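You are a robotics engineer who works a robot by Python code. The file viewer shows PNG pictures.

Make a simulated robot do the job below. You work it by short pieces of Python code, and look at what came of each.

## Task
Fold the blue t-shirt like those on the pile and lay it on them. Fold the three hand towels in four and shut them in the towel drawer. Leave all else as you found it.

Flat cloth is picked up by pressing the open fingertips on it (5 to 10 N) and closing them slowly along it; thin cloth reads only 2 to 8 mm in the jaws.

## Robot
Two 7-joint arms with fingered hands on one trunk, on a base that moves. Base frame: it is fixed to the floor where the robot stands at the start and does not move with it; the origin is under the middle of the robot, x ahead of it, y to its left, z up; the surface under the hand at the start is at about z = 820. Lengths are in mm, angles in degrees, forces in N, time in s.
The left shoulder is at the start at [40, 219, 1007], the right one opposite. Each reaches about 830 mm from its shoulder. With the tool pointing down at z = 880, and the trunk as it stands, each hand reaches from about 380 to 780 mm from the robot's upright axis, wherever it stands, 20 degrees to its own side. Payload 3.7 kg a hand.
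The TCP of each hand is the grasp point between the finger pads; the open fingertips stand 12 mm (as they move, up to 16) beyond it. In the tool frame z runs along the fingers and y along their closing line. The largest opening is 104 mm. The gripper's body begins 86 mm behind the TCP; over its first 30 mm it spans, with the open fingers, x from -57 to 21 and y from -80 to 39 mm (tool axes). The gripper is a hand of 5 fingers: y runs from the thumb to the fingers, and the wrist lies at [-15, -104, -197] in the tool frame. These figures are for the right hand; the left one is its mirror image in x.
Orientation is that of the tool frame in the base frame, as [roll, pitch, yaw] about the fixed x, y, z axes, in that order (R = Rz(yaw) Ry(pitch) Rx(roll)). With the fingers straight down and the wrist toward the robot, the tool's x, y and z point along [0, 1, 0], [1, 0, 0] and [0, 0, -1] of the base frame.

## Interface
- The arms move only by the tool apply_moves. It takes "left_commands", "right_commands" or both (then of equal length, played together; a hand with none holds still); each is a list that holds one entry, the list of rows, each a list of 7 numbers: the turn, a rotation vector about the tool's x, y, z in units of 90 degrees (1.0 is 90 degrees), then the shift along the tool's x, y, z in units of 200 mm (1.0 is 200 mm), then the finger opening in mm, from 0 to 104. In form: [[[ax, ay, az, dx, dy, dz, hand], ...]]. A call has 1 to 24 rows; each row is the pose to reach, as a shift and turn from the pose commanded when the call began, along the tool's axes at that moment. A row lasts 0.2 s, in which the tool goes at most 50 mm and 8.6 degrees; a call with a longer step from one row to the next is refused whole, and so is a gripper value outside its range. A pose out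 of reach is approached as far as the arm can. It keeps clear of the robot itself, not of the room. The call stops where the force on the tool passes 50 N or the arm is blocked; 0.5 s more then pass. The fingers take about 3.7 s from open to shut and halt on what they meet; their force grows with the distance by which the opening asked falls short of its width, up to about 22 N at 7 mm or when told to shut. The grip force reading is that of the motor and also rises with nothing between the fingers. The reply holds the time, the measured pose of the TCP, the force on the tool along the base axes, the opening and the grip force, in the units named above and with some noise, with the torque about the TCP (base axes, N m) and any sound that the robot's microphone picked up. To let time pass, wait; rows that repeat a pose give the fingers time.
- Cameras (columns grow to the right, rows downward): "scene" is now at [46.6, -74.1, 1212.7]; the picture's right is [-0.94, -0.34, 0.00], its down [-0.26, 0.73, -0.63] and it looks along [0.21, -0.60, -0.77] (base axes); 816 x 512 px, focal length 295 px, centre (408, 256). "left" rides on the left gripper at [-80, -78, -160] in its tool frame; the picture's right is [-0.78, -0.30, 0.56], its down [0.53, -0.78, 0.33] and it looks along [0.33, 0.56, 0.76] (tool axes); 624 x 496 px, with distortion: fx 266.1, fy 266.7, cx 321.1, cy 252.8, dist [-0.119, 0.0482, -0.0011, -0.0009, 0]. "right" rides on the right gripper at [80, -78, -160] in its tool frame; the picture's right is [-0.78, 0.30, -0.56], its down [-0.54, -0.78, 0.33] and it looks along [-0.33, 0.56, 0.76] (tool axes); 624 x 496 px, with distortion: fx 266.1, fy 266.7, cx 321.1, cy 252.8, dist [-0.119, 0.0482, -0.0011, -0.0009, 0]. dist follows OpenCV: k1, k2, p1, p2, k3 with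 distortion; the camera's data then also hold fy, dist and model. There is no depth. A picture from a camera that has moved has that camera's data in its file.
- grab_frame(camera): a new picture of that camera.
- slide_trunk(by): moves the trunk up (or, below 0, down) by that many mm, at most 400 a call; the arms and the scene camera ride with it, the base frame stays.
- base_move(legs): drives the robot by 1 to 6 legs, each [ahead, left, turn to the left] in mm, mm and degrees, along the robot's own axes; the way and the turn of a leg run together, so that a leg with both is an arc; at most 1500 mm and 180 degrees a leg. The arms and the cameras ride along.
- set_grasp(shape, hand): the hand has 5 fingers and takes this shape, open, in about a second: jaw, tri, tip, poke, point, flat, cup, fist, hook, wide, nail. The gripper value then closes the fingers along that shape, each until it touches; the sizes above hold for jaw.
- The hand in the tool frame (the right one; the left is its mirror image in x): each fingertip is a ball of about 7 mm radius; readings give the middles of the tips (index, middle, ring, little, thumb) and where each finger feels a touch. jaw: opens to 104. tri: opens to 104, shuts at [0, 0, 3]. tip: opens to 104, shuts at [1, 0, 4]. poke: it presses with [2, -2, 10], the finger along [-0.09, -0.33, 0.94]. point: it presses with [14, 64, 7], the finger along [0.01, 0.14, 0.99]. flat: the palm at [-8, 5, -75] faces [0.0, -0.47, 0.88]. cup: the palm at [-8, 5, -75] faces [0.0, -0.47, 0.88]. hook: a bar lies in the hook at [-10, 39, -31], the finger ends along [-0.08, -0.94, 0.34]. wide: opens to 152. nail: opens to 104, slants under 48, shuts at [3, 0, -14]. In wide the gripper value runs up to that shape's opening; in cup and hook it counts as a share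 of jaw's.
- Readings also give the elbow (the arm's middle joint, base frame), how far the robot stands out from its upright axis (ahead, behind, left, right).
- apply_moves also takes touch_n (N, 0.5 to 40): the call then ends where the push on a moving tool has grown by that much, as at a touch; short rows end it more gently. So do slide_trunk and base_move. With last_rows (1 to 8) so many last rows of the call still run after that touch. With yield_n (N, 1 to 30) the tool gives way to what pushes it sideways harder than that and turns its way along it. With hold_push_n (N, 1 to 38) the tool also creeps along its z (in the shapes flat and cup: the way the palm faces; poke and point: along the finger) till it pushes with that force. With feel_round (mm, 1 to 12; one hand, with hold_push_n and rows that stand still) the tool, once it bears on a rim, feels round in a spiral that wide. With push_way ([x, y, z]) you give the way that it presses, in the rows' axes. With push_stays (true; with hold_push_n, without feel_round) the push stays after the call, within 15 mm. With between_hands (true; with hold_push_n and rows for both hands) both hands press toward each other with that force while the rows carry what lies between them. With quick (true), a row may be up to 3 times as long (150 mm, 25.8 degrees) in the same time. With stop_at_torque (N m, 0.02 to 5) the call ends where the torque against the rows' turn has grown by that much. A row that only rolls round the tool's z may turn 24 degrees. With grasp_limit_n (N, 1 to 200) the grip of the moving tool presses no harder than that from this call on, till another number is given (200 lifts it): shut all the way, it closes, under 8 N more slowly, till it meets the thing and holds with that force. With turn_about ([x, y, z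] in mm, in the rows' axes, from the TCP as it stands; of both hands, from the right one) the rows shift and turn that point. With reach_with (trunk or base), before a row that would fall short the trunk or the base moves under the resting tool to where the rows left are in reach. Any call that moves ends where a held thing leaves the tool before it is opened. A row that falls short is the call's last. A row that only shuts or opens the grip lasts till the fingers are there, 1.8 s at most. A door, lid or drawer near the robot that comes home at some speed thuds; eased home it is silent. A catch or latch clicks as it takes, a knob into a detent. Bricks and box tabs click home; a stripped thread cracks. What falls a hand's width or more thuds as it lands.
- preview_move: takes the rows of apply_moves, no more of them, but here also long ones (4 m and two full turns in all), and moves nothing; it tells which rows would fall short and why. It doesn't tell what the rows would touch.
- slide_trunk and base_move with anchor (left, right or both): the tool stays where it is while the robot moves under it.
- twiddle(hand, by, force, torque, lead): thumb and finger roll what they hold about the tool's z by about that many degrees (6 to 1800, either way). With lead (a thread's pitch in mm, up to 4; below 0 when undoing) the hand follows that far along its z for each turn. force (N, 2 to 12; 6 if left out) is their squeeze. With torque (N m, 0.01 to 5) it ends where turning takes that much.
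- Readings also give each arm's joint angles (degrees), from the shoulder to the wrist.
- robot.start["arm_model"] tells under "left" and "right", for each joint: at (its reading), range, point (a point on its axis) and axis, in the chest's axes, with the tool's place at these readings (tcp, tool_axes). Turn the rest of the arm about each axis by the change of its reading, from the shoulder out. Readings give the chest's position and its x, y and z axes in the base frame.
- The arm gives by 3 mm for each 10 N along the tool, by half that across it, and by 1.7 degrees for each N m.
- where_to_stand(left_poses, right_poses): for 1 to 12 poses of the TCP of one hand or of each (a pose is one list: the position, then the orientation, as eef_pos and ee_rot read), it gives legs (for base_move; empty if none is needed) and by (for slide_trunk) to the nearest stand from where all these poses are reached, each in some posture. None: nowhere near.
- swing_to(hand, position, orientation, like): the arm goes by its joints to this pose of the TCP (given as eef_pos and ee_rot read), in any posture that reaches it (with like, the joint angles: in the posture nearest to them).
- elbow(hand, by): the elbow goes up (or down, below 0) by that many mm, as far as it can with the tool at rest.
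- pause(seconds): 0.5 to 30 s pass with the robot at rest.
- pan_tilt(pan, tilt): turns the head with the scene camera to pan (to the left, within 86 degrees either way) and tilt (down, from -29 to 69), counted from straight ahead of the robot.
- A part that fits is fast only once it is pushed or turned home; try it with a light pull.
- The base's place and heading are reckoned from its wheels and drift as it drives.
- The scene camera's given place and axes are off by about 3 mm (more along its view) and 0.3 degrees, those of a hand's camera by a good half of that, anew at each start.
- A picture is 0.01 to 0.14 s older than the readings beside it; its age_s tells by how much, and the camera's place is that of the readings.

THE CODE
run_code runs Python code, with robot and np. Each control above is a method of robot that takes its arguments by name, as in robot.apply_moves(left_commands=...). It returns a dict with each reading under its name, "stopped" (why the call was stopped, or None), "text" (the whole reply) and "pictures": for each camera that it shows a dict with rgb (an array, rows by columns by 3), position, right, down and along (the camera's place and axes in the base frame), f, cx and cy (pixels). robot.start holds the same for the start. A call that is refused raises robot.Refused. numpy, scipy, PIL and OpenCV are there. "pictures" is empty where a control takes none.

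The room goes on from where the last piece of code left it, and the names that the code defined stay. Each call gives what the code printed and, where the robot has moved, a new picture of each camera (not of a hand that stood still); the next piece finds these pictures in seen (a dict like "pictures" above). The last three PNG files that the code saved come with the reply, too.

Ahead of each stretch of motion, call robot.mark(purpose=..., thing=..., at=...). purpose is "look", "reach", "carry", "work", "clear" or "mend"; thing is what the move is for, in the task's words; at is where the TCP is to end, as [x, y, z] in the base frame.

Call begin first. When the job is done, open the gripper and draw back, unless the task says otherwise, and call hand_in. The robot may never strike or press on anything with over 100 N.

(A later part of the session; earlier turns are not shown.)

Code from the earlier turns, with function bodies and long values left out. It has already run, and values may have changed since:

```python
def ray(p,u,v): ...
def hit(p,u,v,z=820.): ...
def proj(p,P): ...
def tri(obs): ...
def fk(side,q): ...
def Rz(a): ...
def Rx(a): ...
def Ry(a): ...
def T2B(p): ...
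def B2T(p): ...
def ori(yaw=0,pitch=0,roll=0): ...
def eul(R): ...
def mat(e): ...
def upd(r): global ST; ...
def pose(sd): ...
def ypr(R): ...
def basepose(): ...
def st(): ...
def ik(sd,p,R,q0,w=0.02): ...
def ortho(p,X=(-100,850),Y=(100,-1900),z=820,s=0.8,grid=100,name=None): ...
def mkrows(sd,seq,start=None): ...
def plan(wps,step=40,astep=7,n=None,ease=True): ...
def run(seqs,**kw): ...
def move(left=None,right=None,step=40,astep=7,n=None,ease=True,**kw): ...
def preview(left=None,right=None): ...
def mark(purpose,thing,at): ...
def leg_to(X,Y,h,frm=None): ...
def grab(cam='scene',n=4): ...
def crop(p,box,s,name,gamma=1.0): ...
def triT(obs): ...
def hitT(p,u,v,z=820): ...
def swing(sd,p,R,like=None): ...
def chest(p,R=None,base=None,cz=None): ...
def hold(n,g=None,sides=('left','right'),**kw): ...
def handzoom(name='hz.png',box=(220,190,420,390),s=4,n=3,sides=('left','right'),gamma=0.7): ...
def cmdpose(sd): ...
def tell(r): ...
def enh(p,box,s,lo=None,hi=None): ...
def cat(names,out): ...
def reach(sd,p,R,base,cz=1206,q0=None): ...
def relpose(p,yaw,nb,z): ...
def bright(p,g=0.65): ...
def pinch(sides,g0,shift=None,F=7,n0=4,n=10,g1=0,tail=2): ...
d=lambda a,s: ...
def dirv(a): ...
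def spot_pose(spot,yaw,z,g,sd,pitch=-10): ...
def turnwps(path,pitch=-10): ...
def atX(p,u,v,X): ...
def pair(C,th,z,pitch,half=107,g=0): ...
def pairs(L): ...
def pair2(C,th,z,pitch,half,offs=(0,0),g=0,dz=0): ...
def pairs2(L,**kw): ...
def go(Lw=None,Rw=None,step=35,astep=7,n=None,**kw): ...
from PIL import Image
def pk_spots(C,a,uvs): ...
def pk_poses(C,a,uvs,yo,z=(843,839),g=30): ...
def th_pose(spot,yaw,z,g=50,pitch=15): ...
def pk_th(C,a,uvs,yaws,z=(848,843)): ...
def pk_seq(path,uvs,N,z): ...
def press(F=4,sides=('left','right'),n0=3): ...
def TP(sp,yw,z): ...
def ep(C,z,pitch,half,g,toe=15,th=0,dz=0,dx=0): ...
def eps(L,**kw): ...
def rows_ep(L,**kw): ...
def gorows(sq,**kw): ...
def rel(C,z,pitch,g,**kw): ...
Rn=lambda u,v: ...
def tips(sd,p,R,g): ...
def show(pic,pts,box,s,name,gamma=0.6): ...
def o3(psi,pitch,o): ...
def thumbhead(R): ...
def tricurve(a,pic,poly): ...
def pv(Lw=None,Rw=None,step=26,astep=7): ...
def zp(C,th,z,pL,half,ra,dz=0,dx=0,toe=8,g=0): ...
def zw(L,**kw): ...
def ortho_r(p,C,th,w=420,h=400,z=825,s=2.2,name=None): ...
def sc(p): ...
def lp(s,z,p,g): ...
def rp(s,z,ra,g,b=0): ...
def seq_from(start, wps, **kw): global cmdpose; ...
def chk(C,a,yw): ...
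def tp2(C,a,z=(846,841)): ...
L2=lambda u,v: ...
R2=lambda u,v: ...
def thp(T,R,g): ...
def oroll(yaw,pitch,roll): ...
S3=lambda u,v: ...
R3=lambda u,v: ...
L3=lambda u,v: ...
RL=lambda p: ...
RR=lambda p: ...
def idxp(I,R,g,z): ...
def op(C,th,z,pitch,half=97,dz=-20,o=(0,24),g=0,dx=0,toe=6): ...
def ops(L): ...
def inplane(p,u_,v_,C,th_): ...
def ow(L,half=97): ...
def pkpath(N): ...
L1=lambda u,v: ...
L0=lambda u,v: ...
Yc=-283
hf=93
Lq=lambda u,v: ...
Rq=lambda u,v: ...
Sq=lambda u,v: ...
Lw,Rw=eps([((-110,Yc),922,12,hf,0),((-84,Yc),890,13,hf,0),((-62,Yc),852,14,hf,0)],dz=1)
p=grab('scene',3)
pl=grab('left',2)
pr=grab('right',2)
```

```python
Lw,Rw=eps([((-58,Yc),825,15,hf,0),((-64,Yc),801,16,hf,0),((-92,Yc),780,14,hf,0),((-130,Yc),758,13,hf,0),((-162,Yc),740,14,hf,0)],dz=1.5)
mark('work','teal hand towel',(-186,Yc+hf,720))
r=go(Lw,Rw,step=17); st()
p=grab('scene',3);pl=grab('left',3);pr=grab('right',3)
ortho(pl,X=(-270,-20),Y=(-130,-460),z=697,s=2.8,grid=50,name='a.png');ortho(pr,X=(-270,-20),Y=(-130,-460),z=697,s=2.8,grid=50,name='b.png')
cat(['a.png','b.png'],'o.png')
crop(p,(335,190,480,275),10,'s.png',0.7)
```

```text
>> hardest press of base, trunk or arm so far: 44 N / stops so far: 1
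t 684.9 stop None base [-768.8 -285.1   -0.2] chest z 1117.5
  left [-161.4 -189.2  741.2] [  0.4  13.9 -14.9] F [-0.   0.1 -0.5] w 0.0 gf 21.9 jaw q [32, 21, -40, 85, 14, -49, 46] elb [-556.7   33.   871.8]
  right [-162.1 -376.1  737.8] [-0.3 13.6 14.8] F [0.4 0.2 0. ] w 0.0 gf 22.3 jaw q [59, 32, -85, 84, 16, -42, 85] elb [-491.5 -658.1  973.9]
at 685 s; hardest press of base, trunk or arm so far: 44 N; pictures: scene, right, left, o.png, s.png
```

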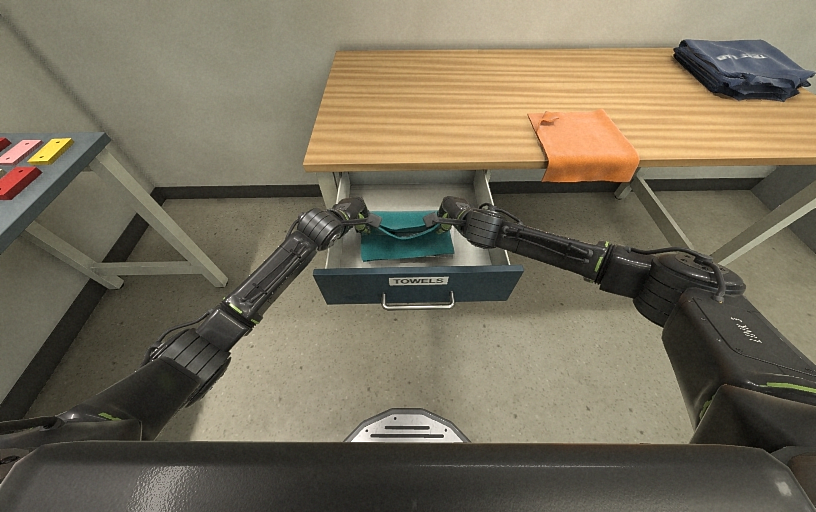

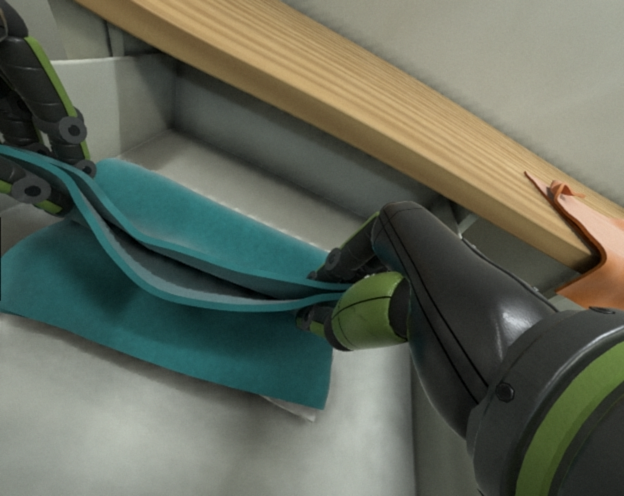

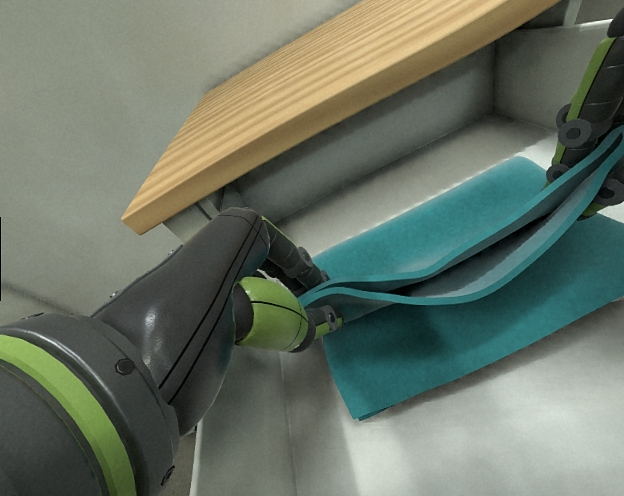

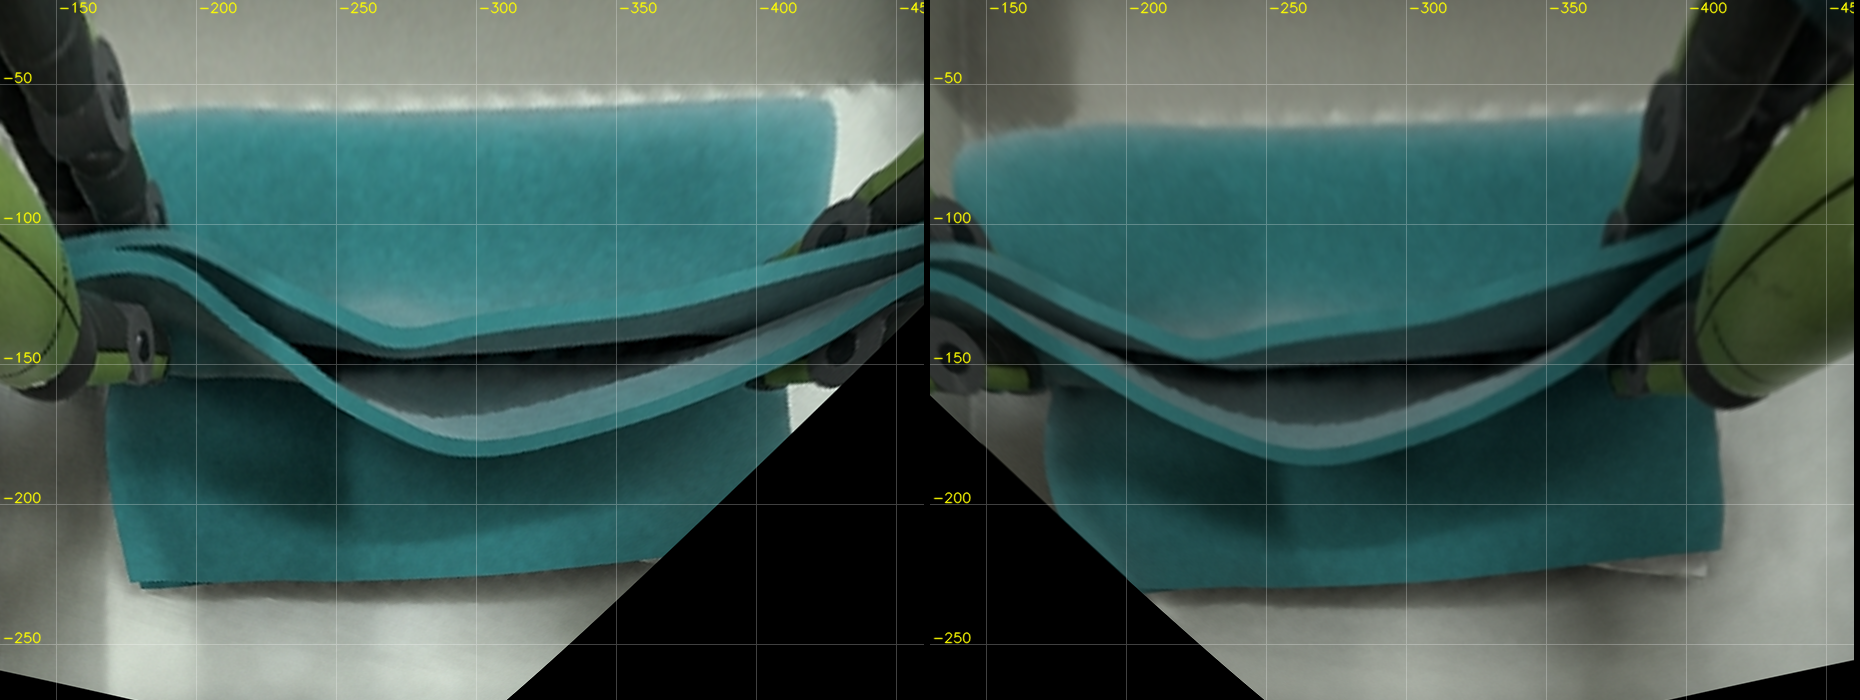

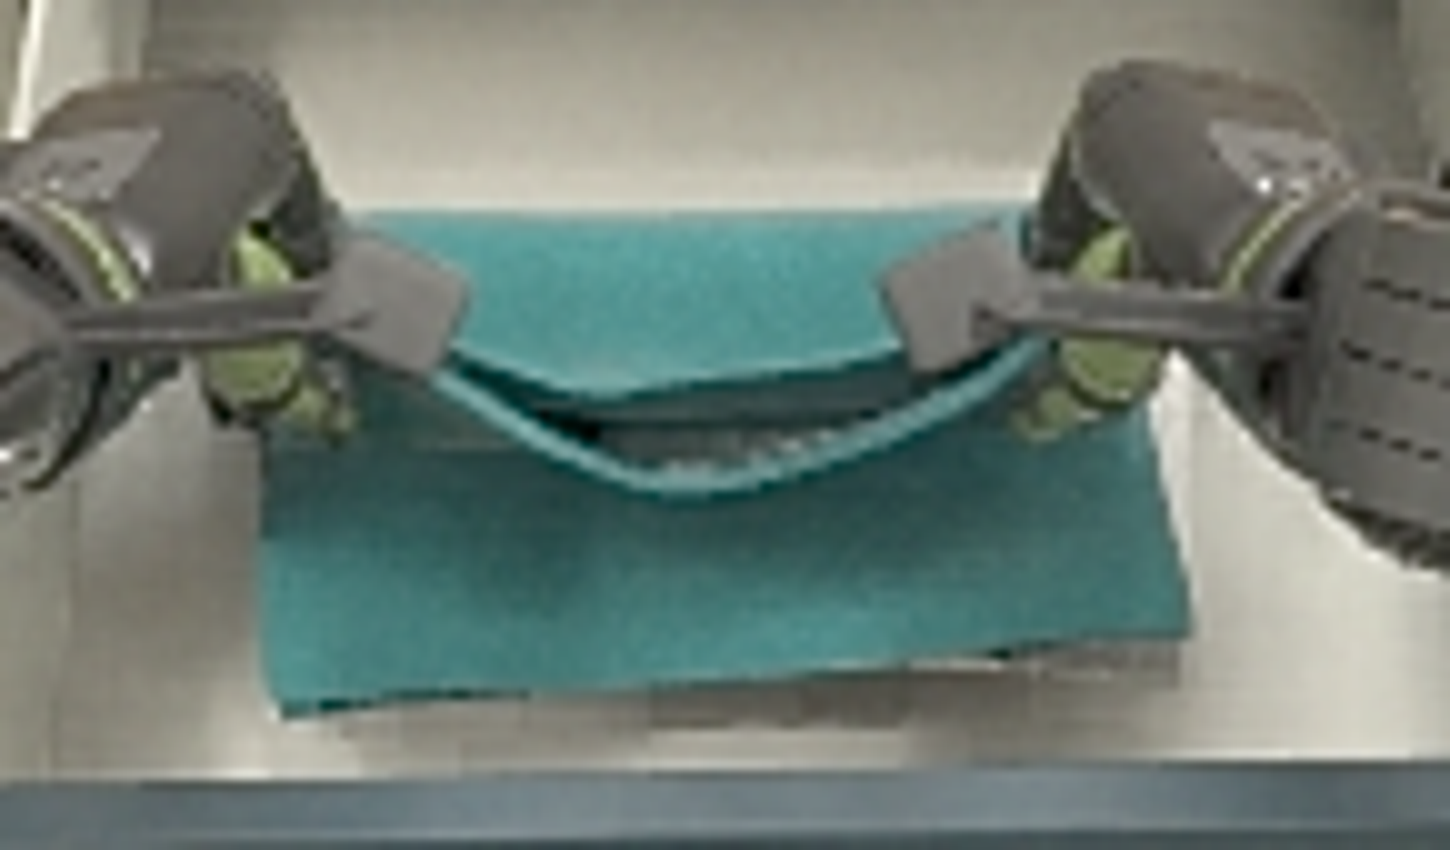

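```python
def rel(X,z,pitch,g): return ep((X,Yc-1),z,pitch,hf,g,th=1.5,dz=3,dx=-2)
W=[rel(-176,732,14,0),rel(-187,724,14,0)]
r=go([w[0] for w in W],[w[1] for w in W],step=11)
if r and not r['stopped']:
    mark('clear','teal hand towel',(-215,Yc+hf,800))
    W=[rel(-197,724,10,24),rel(-210,724,5,52),rel(-219,725,3,70)]
    r=run(plan({'left':[w[0] for w in W],'right':[w[1] for w in W]},n=13,ease=False))
st()
handzoom('z.png',(160,170,480,430),3,2)
```

```text
>> hardest press of base, trunk or arm so far: 44 N / stops so far: 1
  >> hardest press of base, trunk or arm so far: 44 N / stops so far: 1
t 689.3 stop None base [-768.8 -285.1   -0.2] chest z 1117.2
  left [-224.4 -190.8  727.9] [  1.8   3.2 -15. ] F [-0.   0.3 -0.6] w 69.8 gf 0.1 jaw q [29, 24, -40, 95, 19, -63, 48] elb [-573.7   46.1  865.8]
  right [-214.9 -376.3  722.7] [ 1.1  2.9 15.1] F [0.  0.1 0.2] w 69.8 gf 0.1 jaw q [61, 35, -88, 90, 30, -46, 80] elb [-493.2 -673.3  986.9]
at 689 s; hardest press of base, trunk or arm so far: 44 N; pictures: scene, right, left, z.png
```

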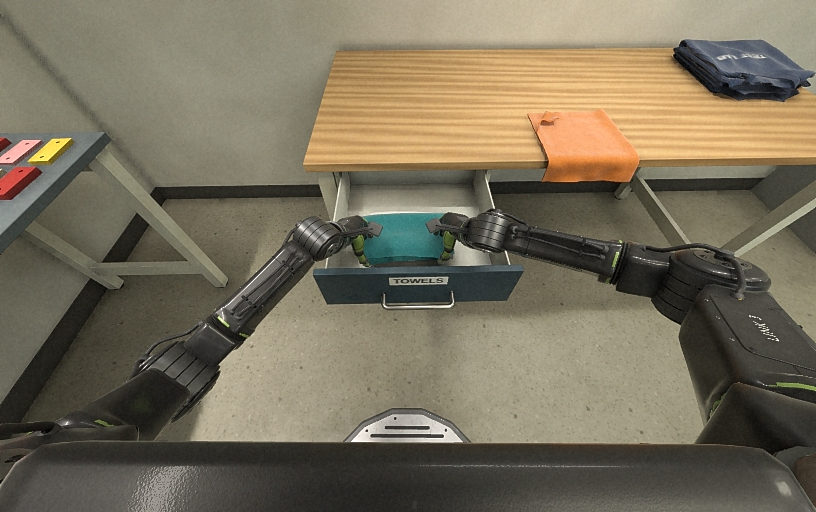

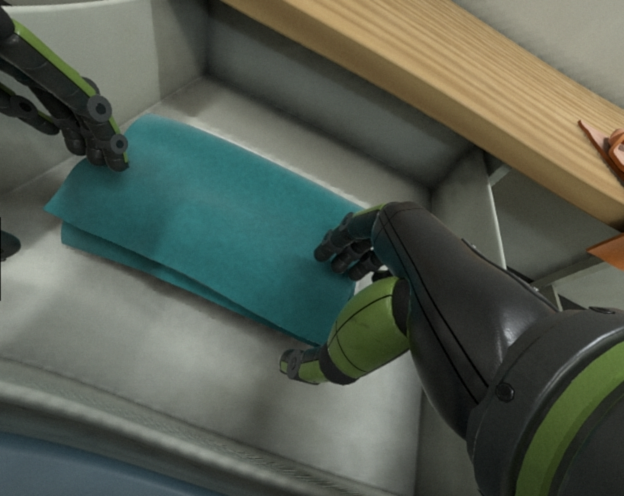

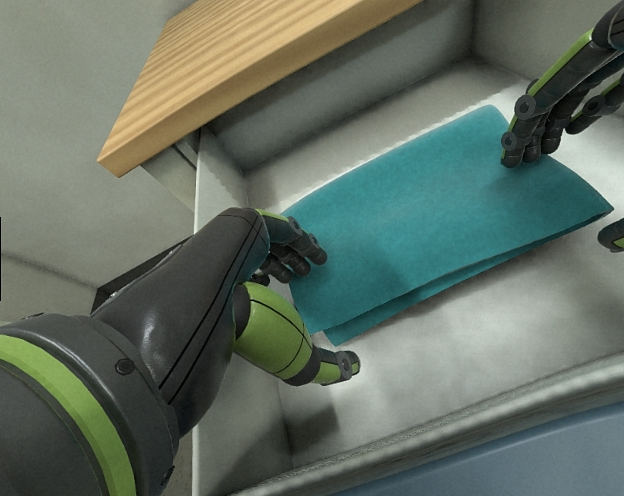

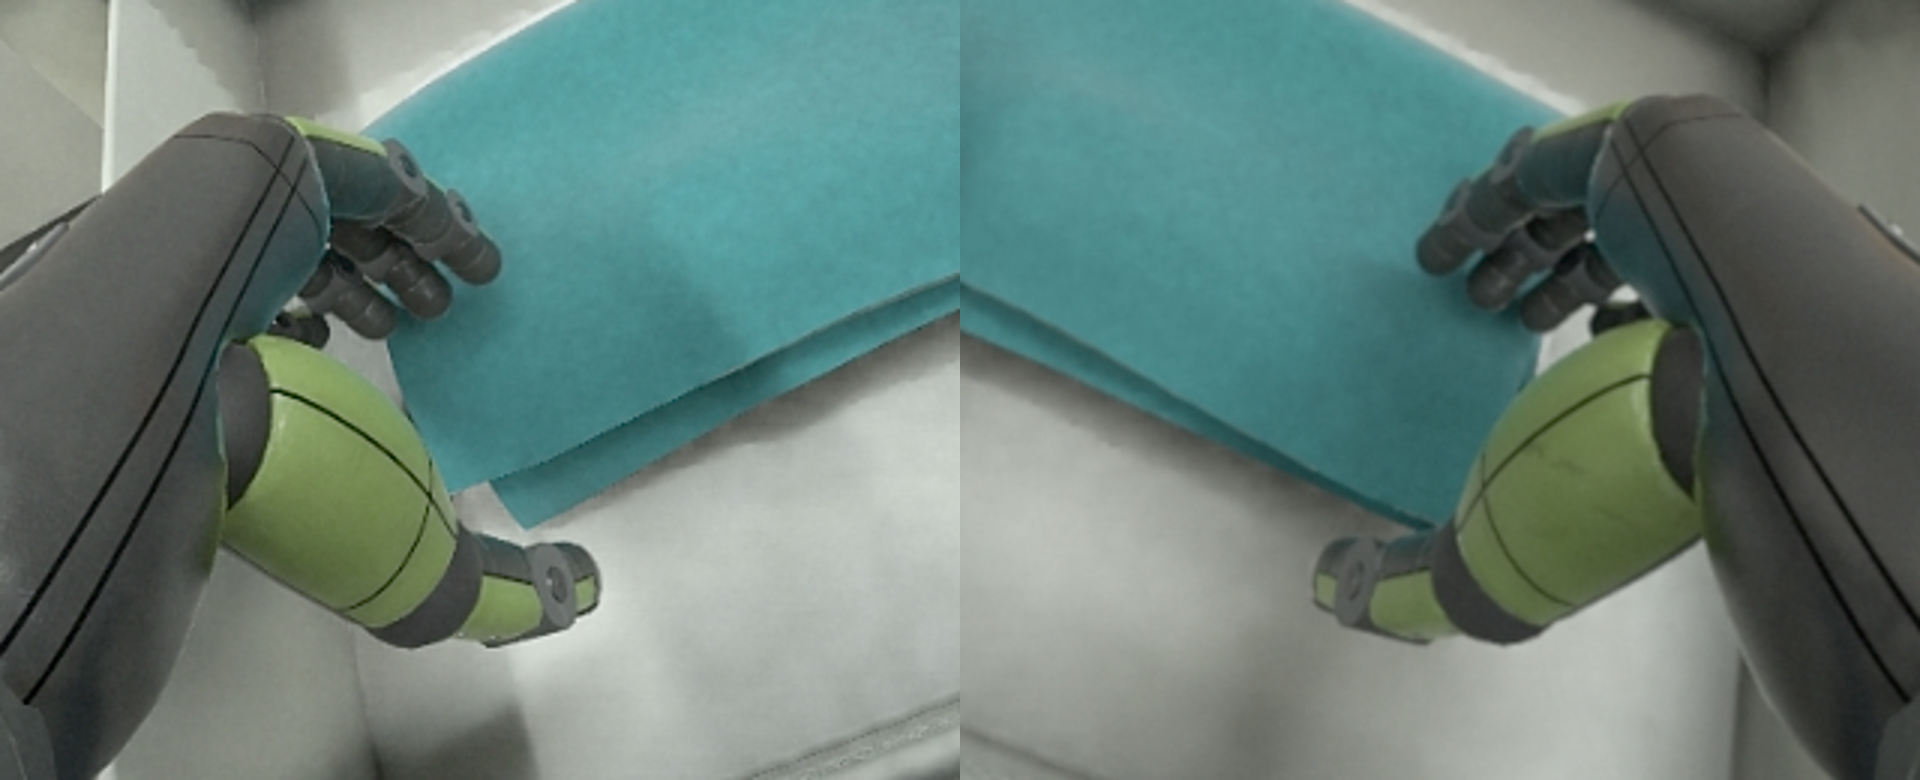

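```python
import inspect, linecache
st()
for f in [ori,go,pv,plan,run,hold,ep,eps,rel,leg_to,mark,grab,ortho,triT,hitT,crop,cat,handzoom]:
    try:
        co=f.__code__
        src=linecache.cache[co.co_filename][2]
        i=co.co_firstlineno-1
        out=[src[i]]
        for l in src[i+1:]:
            if l.strip()=='' or l.startswith((' ','\t')): out.append(l)
            else: break
        print(''.join(out).rstrip())
    except Exception as e: print(f,e)
```

```text
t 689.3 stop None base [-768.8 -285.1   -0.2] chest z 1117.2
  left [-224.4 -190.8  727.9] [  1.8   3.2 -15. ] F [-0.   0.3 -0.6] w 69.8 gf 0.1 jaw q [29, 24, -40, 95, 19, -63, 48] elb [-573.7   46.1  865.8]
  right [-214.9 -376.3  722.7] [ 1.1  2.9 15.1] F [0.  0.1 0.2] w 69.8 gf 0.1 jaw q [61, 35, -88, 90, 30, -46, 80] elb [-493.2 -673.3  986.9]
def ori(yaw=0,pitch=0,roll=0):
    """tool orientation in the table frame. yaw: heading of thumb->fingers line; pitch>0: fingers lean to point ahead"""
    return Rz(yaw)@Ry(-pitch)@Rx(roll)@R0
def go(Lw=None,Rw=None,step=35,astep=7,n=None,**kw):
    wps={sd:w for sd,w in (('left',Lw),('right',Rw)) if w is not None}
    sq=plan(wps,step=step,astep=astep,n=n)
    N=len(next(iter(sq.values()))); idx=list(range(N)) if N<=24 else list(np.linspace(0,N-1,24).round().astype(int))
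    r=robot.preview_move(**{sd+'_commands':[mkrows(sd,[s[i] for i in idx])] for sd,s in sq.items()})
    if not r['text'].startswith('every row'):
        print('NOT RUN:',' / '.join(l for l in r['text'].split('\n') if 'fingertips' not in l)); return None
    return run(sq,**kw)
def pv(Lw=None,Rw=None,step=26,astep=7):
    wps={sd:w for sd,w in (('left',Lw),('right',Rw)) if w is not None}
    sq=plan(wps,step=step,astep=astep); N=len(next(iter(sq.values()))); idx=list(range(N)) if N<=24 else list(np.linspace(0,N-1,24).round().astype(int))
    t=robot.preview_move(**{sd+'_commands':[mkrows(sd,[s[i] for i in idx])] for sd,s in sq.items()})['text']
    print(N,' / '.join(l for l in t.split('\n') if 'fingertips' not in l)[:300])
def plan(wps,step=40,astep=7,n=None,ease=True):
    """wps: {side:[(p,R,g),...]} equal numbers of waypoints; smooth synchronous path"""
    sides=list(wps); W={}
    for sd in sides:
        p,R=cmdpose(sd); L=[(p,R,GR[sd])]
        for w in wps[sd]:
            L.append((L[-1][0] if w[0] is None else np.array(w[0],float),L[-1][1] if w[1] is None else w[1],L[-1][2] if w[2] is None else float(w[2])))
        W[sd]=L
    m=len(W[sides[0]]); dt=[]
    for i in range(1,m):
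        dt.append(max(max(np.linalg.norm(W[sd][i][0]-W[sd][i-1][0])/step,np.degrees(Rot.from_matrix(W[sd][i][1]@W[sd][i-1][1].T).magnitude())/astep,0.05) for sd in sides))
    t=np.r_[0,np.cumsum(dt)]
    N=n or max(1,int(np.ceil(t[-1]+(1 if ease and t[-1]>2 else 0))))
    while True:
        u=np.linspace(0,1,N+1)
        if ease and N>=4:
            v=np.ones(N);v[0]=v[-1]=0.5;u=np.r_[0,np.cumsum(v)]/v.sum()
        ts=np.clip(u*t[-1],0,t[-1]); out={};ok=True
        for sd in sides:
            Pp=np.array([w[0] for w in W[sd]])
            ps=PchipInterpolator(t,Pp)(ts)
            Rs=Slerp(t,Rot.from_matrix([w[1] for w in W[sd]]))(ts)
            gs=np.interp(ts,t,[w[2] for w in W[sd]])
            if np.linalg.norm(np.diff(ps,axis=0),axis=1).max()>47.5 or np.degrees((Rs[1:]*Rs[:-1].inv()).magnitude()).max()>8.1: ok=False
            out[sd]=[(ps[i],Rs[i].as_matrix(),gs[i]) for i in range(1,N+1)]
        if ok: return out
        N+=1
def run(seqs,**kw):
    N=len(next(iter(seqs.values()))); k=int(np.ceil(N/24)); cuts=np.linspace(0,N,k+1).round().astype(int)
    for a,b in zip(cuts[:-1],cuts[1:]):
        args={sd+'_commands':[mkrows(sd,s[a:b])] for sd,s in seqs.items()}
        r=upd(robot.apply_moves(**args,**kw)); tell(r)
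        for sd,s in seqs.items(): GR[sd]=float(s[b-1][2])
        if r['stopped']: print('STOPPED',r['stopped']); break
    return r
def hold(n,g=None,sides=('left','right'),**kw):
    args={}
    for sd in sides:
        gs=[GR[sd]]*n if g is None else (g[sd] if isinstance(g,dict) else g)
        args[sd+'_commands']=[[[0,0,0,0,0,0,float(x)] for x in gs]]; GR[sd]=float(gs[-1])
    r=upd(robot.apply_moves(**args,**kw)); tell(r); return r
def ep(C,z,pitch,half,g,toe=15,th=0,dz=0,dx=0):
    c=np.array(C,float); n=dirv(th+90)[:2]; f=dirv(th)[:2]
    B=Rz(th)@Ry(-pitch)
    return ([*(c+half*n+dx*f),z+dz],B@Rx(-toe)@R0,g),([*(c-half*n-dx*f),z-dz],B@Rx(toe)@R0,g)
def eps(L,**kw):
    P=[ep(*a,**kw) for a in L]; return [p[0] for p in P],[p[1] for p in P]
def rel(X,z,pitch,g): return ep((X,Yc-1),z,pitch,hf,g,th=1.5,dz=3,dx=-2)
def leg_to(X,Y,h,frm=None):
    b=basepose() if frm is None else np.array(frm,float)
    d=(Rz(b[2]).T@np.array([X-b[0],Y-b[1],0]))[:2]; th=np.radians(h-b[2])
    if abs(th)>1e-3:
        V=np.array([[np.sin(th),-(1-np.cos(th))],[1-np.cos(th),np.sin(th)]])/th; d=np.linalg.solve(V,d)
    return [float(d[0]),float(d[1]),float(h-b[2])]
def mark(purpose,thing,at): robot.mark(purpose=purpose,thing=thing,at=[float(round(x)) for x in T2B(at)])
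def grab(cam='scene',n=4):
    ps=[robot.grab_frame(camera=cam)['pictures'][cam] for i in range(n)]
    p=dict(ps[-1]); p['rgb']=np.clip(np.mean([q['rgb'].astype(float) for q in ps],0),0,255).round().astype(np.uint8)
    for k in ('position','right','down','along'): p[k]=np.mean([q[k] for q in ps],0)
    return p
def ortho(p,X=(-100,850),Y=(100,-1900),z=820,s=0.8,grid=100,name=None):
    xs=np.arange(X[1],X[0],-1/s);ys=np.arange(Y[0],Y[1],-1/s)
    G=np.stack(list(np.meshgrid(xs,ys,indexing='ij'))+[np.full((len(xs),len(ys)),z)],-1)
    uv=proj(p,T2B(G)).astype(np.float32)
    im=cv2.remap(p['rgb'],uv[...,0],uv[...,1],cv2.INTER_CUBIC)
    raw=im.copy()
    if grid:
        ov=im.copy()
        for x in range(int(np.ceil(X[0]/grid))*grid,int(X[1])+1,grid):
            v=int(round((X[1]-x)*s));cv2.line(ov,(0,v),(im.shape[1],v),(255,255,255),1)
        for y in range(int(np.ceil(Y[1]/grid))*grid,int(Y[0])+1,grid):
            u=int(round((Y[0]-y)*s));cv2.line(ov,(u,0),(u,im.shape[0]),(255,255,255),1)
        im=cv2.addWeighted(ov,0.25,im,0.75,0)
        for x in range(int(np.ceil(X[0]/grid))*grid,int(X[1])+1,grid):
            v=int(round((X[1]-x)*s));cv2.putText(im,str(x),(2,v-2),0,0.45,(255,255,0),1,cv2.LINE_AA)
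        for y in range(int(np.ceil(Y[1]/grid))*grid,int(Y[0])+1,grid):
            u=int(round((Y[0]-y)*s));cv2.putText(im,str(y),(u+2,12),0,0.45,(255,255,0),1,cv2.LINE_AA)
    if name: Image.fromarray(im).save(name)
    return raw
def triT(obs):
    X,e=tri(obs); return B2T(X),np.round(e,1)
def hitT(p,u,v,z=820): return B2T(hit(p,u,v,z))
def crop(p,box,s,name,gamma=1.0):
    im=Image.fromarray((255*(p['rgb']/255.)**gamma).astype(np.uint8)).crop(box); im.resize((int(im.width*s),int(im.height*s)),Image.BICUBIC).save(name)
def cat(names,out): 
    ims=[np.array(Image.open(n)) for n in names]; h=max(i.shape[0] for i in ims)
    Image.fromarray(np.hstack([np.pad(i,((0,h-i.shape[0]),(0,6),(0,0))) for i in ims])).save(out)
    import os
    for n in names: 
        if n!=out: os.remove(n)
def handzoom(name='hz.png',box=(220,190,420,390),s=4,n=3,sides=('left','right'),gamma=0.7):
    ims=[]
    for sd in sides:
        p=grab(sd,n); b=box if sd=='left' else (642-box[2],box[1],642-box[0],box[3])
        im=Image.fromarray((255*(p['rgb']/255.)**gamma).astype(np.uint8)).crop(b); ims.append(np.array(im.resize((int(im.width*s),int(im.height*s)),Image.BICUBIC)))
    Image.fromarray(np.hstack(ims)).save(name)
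at 689 s; hardest press of base, trunk or arm so far: 44 N; pictures: none, as the robot has not moved
```

```python
p=grab('scene',4); Image.fromarray(p['rgb']).resize((1632,1024),Image.BICUBIC).save('sc.png')
ortho(p,X=(-420,300),Y=(50,-1100),z=820,s=1.2,name='o.png')
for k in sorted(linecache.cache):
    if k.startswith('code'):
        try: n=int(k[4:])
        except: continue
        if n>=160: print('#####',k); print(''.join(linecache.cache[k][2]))
```

```text
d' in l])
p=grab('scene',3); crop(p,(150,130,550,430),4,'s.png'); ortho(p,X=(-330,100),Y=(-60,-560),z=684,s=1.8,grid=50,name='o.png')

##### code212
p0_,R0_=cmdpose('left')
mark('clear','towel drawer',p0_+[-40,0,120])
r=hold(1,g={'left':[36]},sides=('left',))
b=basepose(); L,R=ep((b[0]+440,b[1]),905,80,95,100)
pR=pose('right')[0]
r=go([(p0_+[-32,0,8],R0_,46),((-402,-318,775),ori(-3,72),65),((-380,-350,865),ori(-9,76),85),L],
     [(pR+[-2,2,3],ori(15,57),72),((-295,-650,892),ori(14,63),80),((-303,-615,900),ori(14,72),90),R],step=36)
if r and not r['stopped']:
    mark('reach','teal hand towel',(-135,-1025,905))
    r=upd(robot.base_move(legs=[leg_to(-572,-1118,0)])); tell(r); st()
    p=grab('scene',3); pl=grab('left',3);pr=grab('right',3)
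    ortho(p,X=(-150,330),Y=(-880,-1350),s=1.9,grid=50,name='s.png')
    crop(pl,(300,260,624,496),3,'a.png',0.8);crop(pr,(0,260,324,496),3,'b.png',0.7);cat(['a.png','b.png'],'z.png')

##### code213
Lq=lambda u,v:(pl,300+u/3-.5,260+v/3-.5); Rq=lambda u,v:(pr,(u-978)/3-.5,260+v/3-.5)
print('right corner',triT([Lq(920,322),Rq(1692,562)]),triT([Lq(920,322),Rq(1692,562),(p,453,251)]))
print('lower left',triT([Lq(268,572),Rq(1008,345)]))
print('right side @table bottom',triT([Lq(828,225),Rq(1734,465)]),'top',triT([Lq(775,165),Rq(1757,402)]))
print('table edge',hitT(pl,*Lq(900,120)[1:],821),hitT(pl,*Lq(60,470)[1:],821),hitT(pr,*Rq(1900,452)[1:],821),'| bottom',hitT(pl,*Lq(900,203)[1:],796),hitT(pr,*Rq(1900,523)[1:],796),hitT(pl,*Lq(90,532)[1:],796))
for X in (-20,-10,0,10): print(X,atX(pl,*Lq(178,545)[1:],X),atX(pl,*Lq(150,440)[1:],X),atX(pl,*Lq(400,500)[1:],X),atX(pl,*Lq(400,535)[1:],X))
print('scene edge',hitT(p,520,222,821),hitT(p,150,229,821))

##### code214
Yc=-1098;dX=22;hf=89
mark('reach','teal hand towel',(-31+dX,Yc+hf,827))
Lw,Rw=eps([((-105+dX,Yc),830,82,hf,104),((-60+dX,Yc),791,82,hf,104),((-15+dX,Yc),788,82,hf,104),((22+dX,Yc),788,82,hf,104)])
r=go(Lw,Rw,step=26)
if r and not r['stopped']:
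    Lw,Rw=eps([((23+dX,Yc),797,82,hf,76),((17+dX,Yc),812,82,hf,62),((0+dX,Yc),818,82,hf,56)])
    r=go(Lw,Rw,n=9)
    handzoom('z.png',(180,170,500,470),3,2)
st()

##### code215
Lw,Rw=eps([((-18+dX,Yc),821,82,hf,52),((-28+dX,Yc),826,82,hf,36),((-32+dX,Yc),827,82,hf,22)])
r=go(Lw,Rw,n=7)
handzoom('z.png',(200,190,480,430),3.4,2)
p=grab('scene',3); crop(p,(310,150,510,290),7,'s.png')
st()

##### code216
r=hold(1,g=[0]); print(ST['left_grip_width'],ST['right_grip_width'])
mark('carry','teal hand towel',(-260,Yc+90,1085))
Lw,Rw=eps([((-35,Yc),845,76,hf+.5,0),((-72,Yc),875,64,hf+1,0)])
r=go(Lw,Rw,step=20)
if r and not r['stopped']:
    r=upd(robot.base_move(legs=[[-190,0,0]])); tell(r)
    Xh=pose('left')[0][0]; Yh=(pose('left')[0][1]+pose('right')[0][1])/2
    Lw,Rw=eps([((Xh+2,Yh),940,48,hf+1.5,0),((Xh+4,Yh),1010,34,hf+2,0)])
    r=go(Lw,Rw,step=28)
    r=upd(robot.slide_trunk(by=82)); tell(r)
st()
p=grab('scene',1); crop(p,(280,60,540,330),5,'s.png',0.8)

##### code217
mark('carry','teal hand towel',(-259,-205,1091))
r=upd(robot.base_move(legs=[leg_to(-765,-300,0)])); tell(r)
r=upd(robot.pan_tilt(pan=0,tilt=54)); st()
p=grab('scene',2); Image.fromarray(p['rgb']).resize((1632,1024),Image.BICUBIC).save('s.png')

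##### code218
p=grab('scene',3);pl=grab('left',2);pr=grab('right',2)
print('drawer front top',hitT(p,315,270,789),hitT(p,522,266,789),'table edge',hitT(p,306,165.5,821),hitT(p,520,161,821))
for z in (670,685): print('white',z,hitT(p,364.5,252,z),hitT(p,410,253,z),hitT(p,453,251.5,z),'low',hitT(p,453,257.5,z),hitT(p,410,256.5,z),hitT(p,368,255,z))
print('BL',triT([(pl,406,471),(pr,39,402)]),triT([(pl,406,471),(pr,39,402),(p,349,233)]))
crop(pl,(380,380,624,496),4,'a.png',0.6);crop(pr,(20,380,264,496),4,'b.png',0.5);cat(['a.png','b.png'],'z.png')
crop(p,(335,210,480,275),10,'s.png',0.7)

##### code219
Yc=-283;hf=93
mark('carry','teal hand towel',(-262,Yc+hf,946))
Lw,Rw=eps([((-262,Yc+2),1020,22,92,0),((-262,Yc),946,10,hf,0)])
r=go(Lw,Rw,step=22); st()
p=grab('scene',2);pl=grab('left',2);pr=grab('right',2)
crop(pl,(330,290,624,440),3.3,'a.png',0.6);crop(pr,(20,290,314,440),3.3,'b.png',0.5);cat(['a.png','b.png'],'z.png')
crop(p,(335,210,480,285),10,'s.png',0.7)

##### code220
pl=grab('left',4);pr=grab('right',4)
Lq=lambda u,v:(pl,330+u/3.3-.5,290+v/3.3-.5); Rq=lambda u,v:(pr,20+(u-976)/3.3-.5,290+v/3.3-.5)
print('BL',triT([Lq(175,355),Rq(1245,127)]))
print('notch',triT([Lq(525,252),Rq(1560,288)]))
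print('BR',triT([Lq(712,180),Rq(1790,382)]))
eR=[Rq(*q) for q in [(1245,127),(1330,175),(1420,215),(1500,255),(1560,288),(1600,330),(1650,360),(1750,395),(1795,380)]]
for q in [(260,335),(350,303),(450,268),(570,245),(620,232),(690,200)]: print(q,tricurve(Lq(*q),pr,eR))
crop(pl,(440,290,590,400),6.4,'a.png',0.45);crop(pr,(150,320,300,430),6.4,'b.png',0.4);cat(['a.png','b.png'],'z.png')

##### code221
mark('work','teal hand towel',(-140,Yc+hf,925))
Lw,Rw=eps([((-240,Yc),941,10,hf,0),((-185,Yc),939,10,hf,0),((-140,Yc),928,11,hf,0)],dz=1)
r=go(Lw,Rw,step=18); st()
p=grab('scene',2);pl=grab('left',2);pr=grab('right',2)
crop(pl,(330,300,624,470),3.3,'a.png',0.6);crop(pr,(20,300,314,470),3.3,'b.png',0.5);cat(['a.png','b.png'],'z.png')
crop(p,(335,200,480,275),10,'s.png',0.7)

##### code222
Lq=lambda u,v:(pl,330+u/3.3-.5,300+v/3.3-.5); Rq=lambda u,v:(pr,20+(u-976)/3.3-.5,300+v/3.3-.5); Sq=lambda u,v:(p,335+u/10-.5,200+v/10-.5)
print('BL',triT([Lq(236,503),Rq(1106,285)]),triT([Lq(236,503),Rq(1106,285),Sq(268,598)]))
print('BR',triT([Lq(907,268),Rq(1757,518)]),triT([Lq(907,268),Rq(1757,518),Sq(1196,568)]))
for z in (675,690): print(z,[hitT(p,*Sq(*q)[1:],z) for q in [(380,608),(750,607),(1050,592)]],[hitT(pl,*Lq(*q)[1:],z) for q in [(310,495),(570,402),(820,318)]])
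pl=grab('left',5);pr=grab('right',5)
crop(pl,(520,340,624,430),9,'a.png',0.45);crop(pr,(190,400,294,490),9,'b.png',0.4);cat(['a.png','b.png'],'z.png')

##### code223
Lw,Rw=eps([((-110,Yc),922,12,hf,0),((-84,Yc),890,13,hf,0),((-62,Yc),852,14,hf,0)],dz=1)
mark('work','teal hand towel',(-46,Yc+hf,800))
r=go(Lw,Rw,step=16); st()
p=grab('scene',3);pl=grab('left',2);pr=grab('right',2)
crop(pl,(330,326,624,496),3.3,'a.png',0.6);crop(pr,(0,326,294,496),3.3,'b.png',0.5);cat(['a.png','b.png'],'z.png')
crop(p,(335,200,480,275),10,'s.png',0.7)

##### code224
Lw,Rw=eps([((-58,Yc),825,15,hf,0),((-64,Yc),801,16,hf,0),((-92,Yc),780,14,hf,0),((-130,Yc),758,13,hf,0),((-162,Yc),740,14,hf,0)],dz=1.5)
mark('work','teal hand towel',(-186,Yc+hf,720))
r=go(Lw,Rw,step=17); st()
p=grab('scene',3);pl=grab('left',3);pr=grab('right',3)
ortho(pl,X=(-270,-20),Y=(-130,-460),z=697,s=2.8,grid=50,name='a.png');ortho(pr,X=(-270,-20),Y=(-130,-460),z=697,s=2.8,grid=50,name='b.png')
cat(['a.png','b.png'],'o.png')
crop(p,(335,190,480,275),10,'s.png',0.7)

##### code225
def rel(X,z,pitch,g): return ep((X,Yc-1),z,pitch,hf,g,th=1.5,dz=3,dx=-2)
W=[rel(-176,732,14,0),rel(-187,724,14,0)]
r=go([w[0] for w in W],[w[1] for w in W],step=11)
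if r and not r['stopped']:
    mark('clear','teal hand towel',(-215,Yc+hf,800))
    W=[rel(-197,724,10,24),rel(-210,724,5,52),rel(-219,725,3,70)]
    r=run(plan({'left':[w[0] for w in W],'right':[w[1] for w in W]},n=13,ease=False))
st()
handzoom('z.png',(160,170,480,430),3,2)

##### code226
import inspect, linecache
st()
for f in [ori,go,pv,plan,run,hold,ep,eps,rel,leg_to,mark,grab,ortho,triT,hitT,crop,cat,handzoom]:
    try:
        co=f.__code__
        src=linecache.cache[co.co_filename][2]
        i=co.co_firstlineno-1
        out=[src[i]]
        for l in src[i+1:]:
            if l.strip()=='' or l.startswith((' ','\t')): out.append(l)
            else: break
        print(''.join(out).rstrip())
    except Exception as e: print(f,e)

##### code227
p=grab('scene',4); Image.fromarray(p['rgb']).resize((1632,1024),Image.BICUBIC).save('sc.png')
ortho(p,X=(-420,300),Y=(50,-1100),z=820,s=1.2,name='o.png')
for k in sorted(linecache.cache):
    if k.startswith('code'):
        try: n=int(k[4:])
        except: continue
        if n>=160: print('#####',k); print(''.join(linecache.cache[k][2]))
at 689 s; hardest press of base, trunk or arm so far: 44 N; pictures: sc.png, o.png
```

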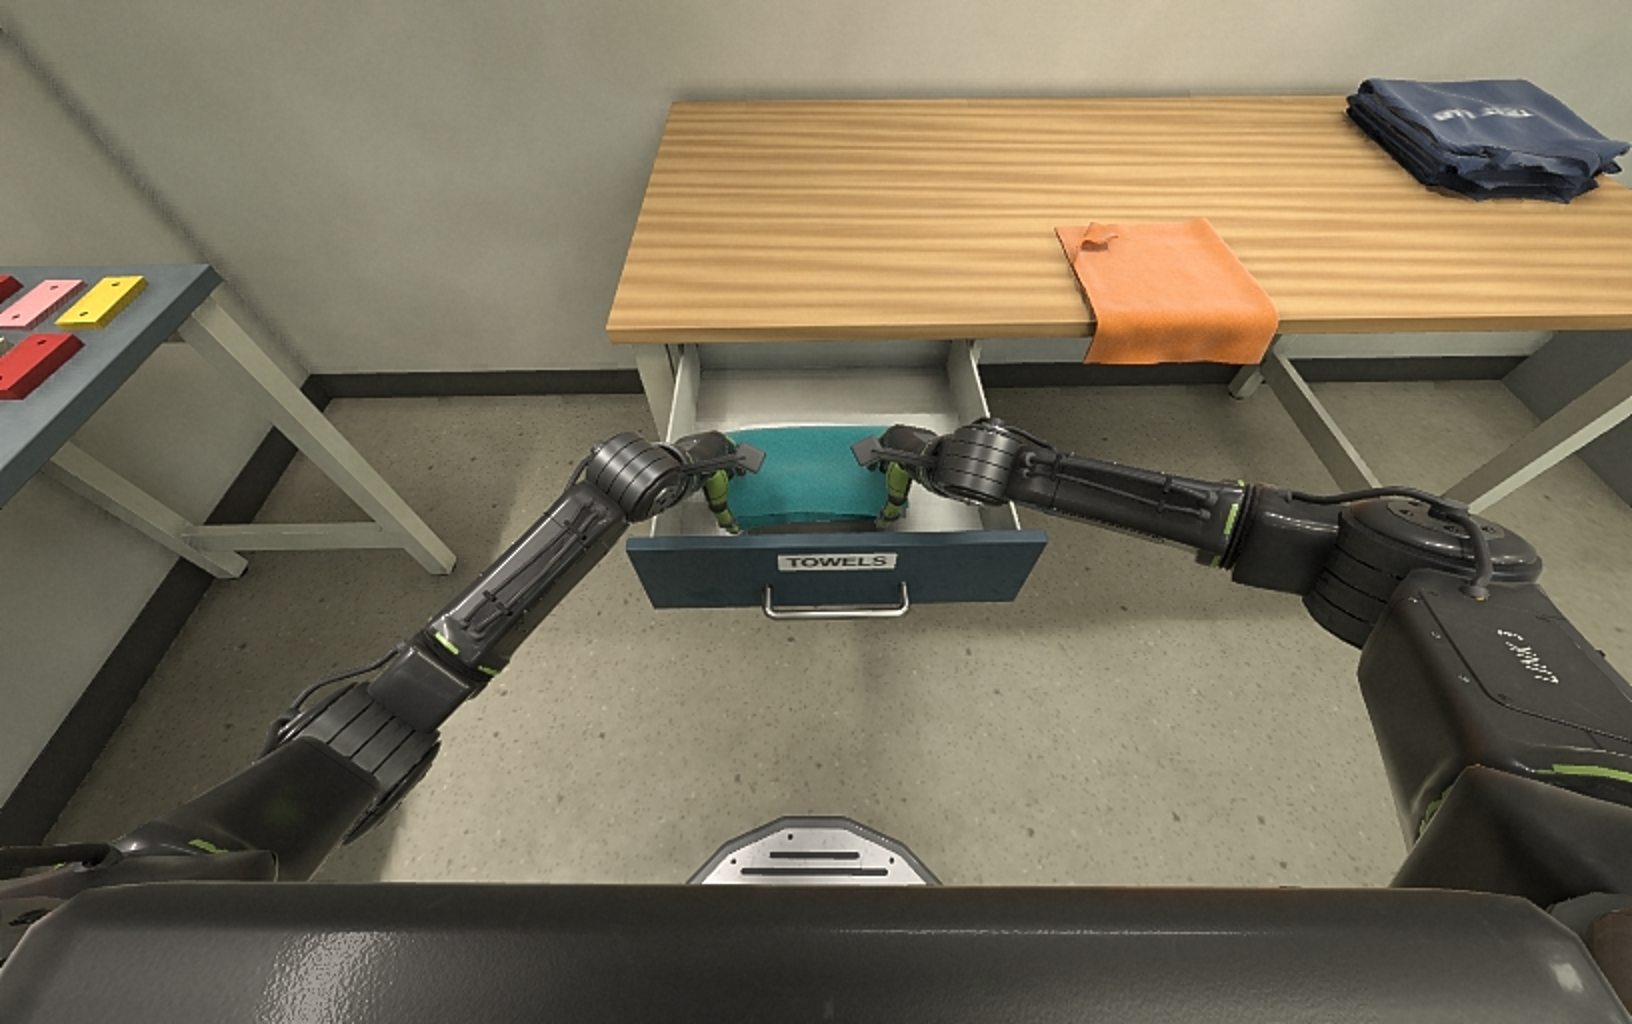

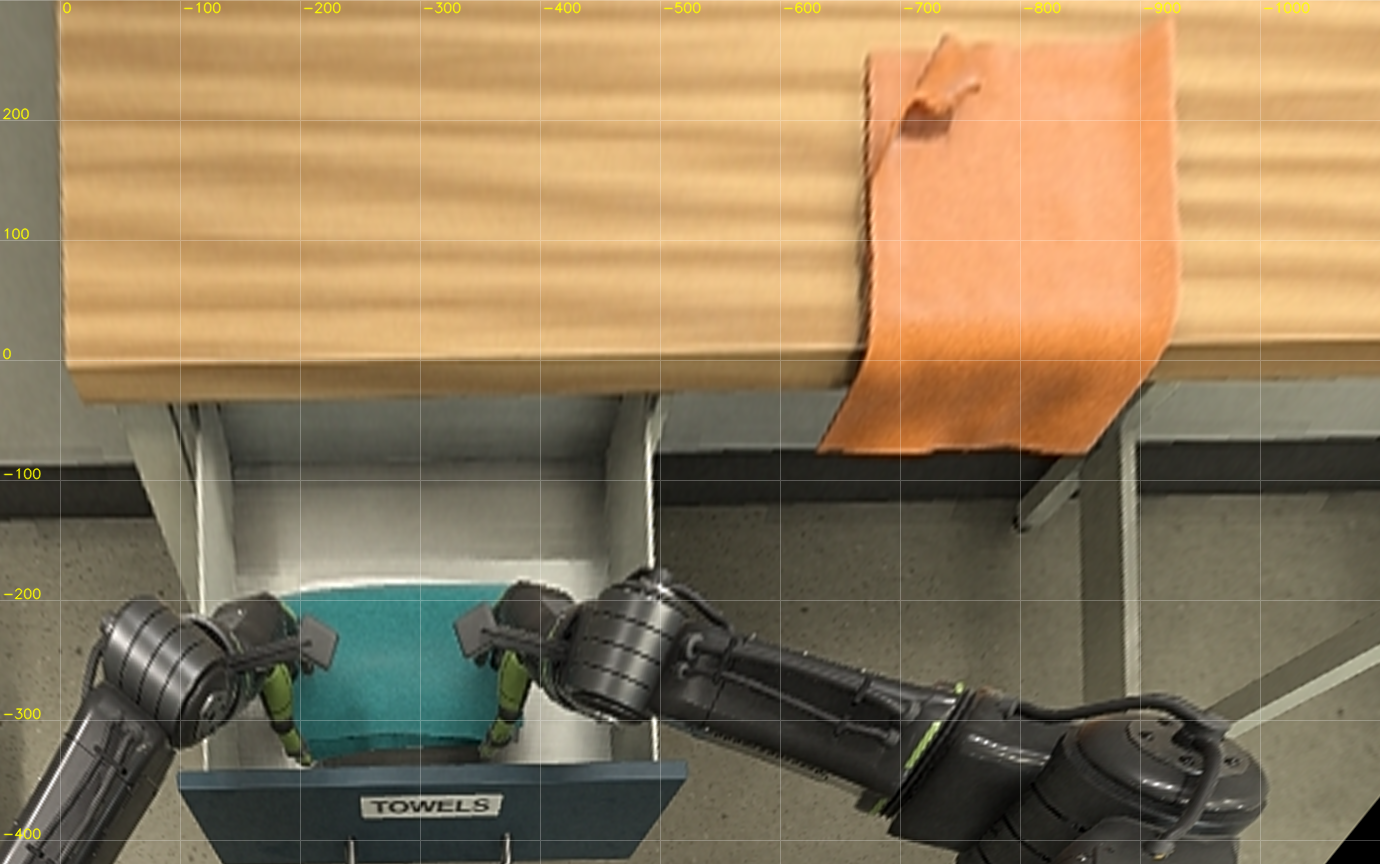

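```python
b=basepose()
mark('clear','teal hand towel',(b[0]+440,b[1]+130+92,945))
Lw,Rw=eps([((-222,-284),800,4,93,74),((-245,-262),880,28,93,85),((b[0]+440,b[1]+130),945,78,92,104)])
r=go(Lw,Rw,step=32); st()
p=grab('scene',4)
crop(p,(300,150,540,320),6,'s.png',0.8); ortho(p,X=(-330,60),Y=(-60,-560),z=705,s=2,grid=50,name='o.png')
```

```text
>> hardest press of base, trunk or arm so far: 44 N / stops so far: 1
t 693.3 stop None base [-768.8 -285.1   -0.2] chest z 1116.9
  left [-328.3  -62.3  945.5] [  0.9  77.9 -16. ] F [-0.3  0.2 -0.8] w 103.8 gf 0.1 jaw q [-20, 10, 10, 126, -43, 17, 65] elb [-818.6  -12.6  818. ]
  right [-329.3 -247.3  944. ] [ 1.7 77.8 13.3] F [ 0.4 -0.  -0.5] w 98.9 gf 0.1 jaw q [50, 21, -101, 115, -70, -88, 99] elb [-501.1 -602.9  920. ]
at 693 s; hardest press of base, trunk or arm so far: 44 N; pictures: scene, right, left, s.png, o.png
```

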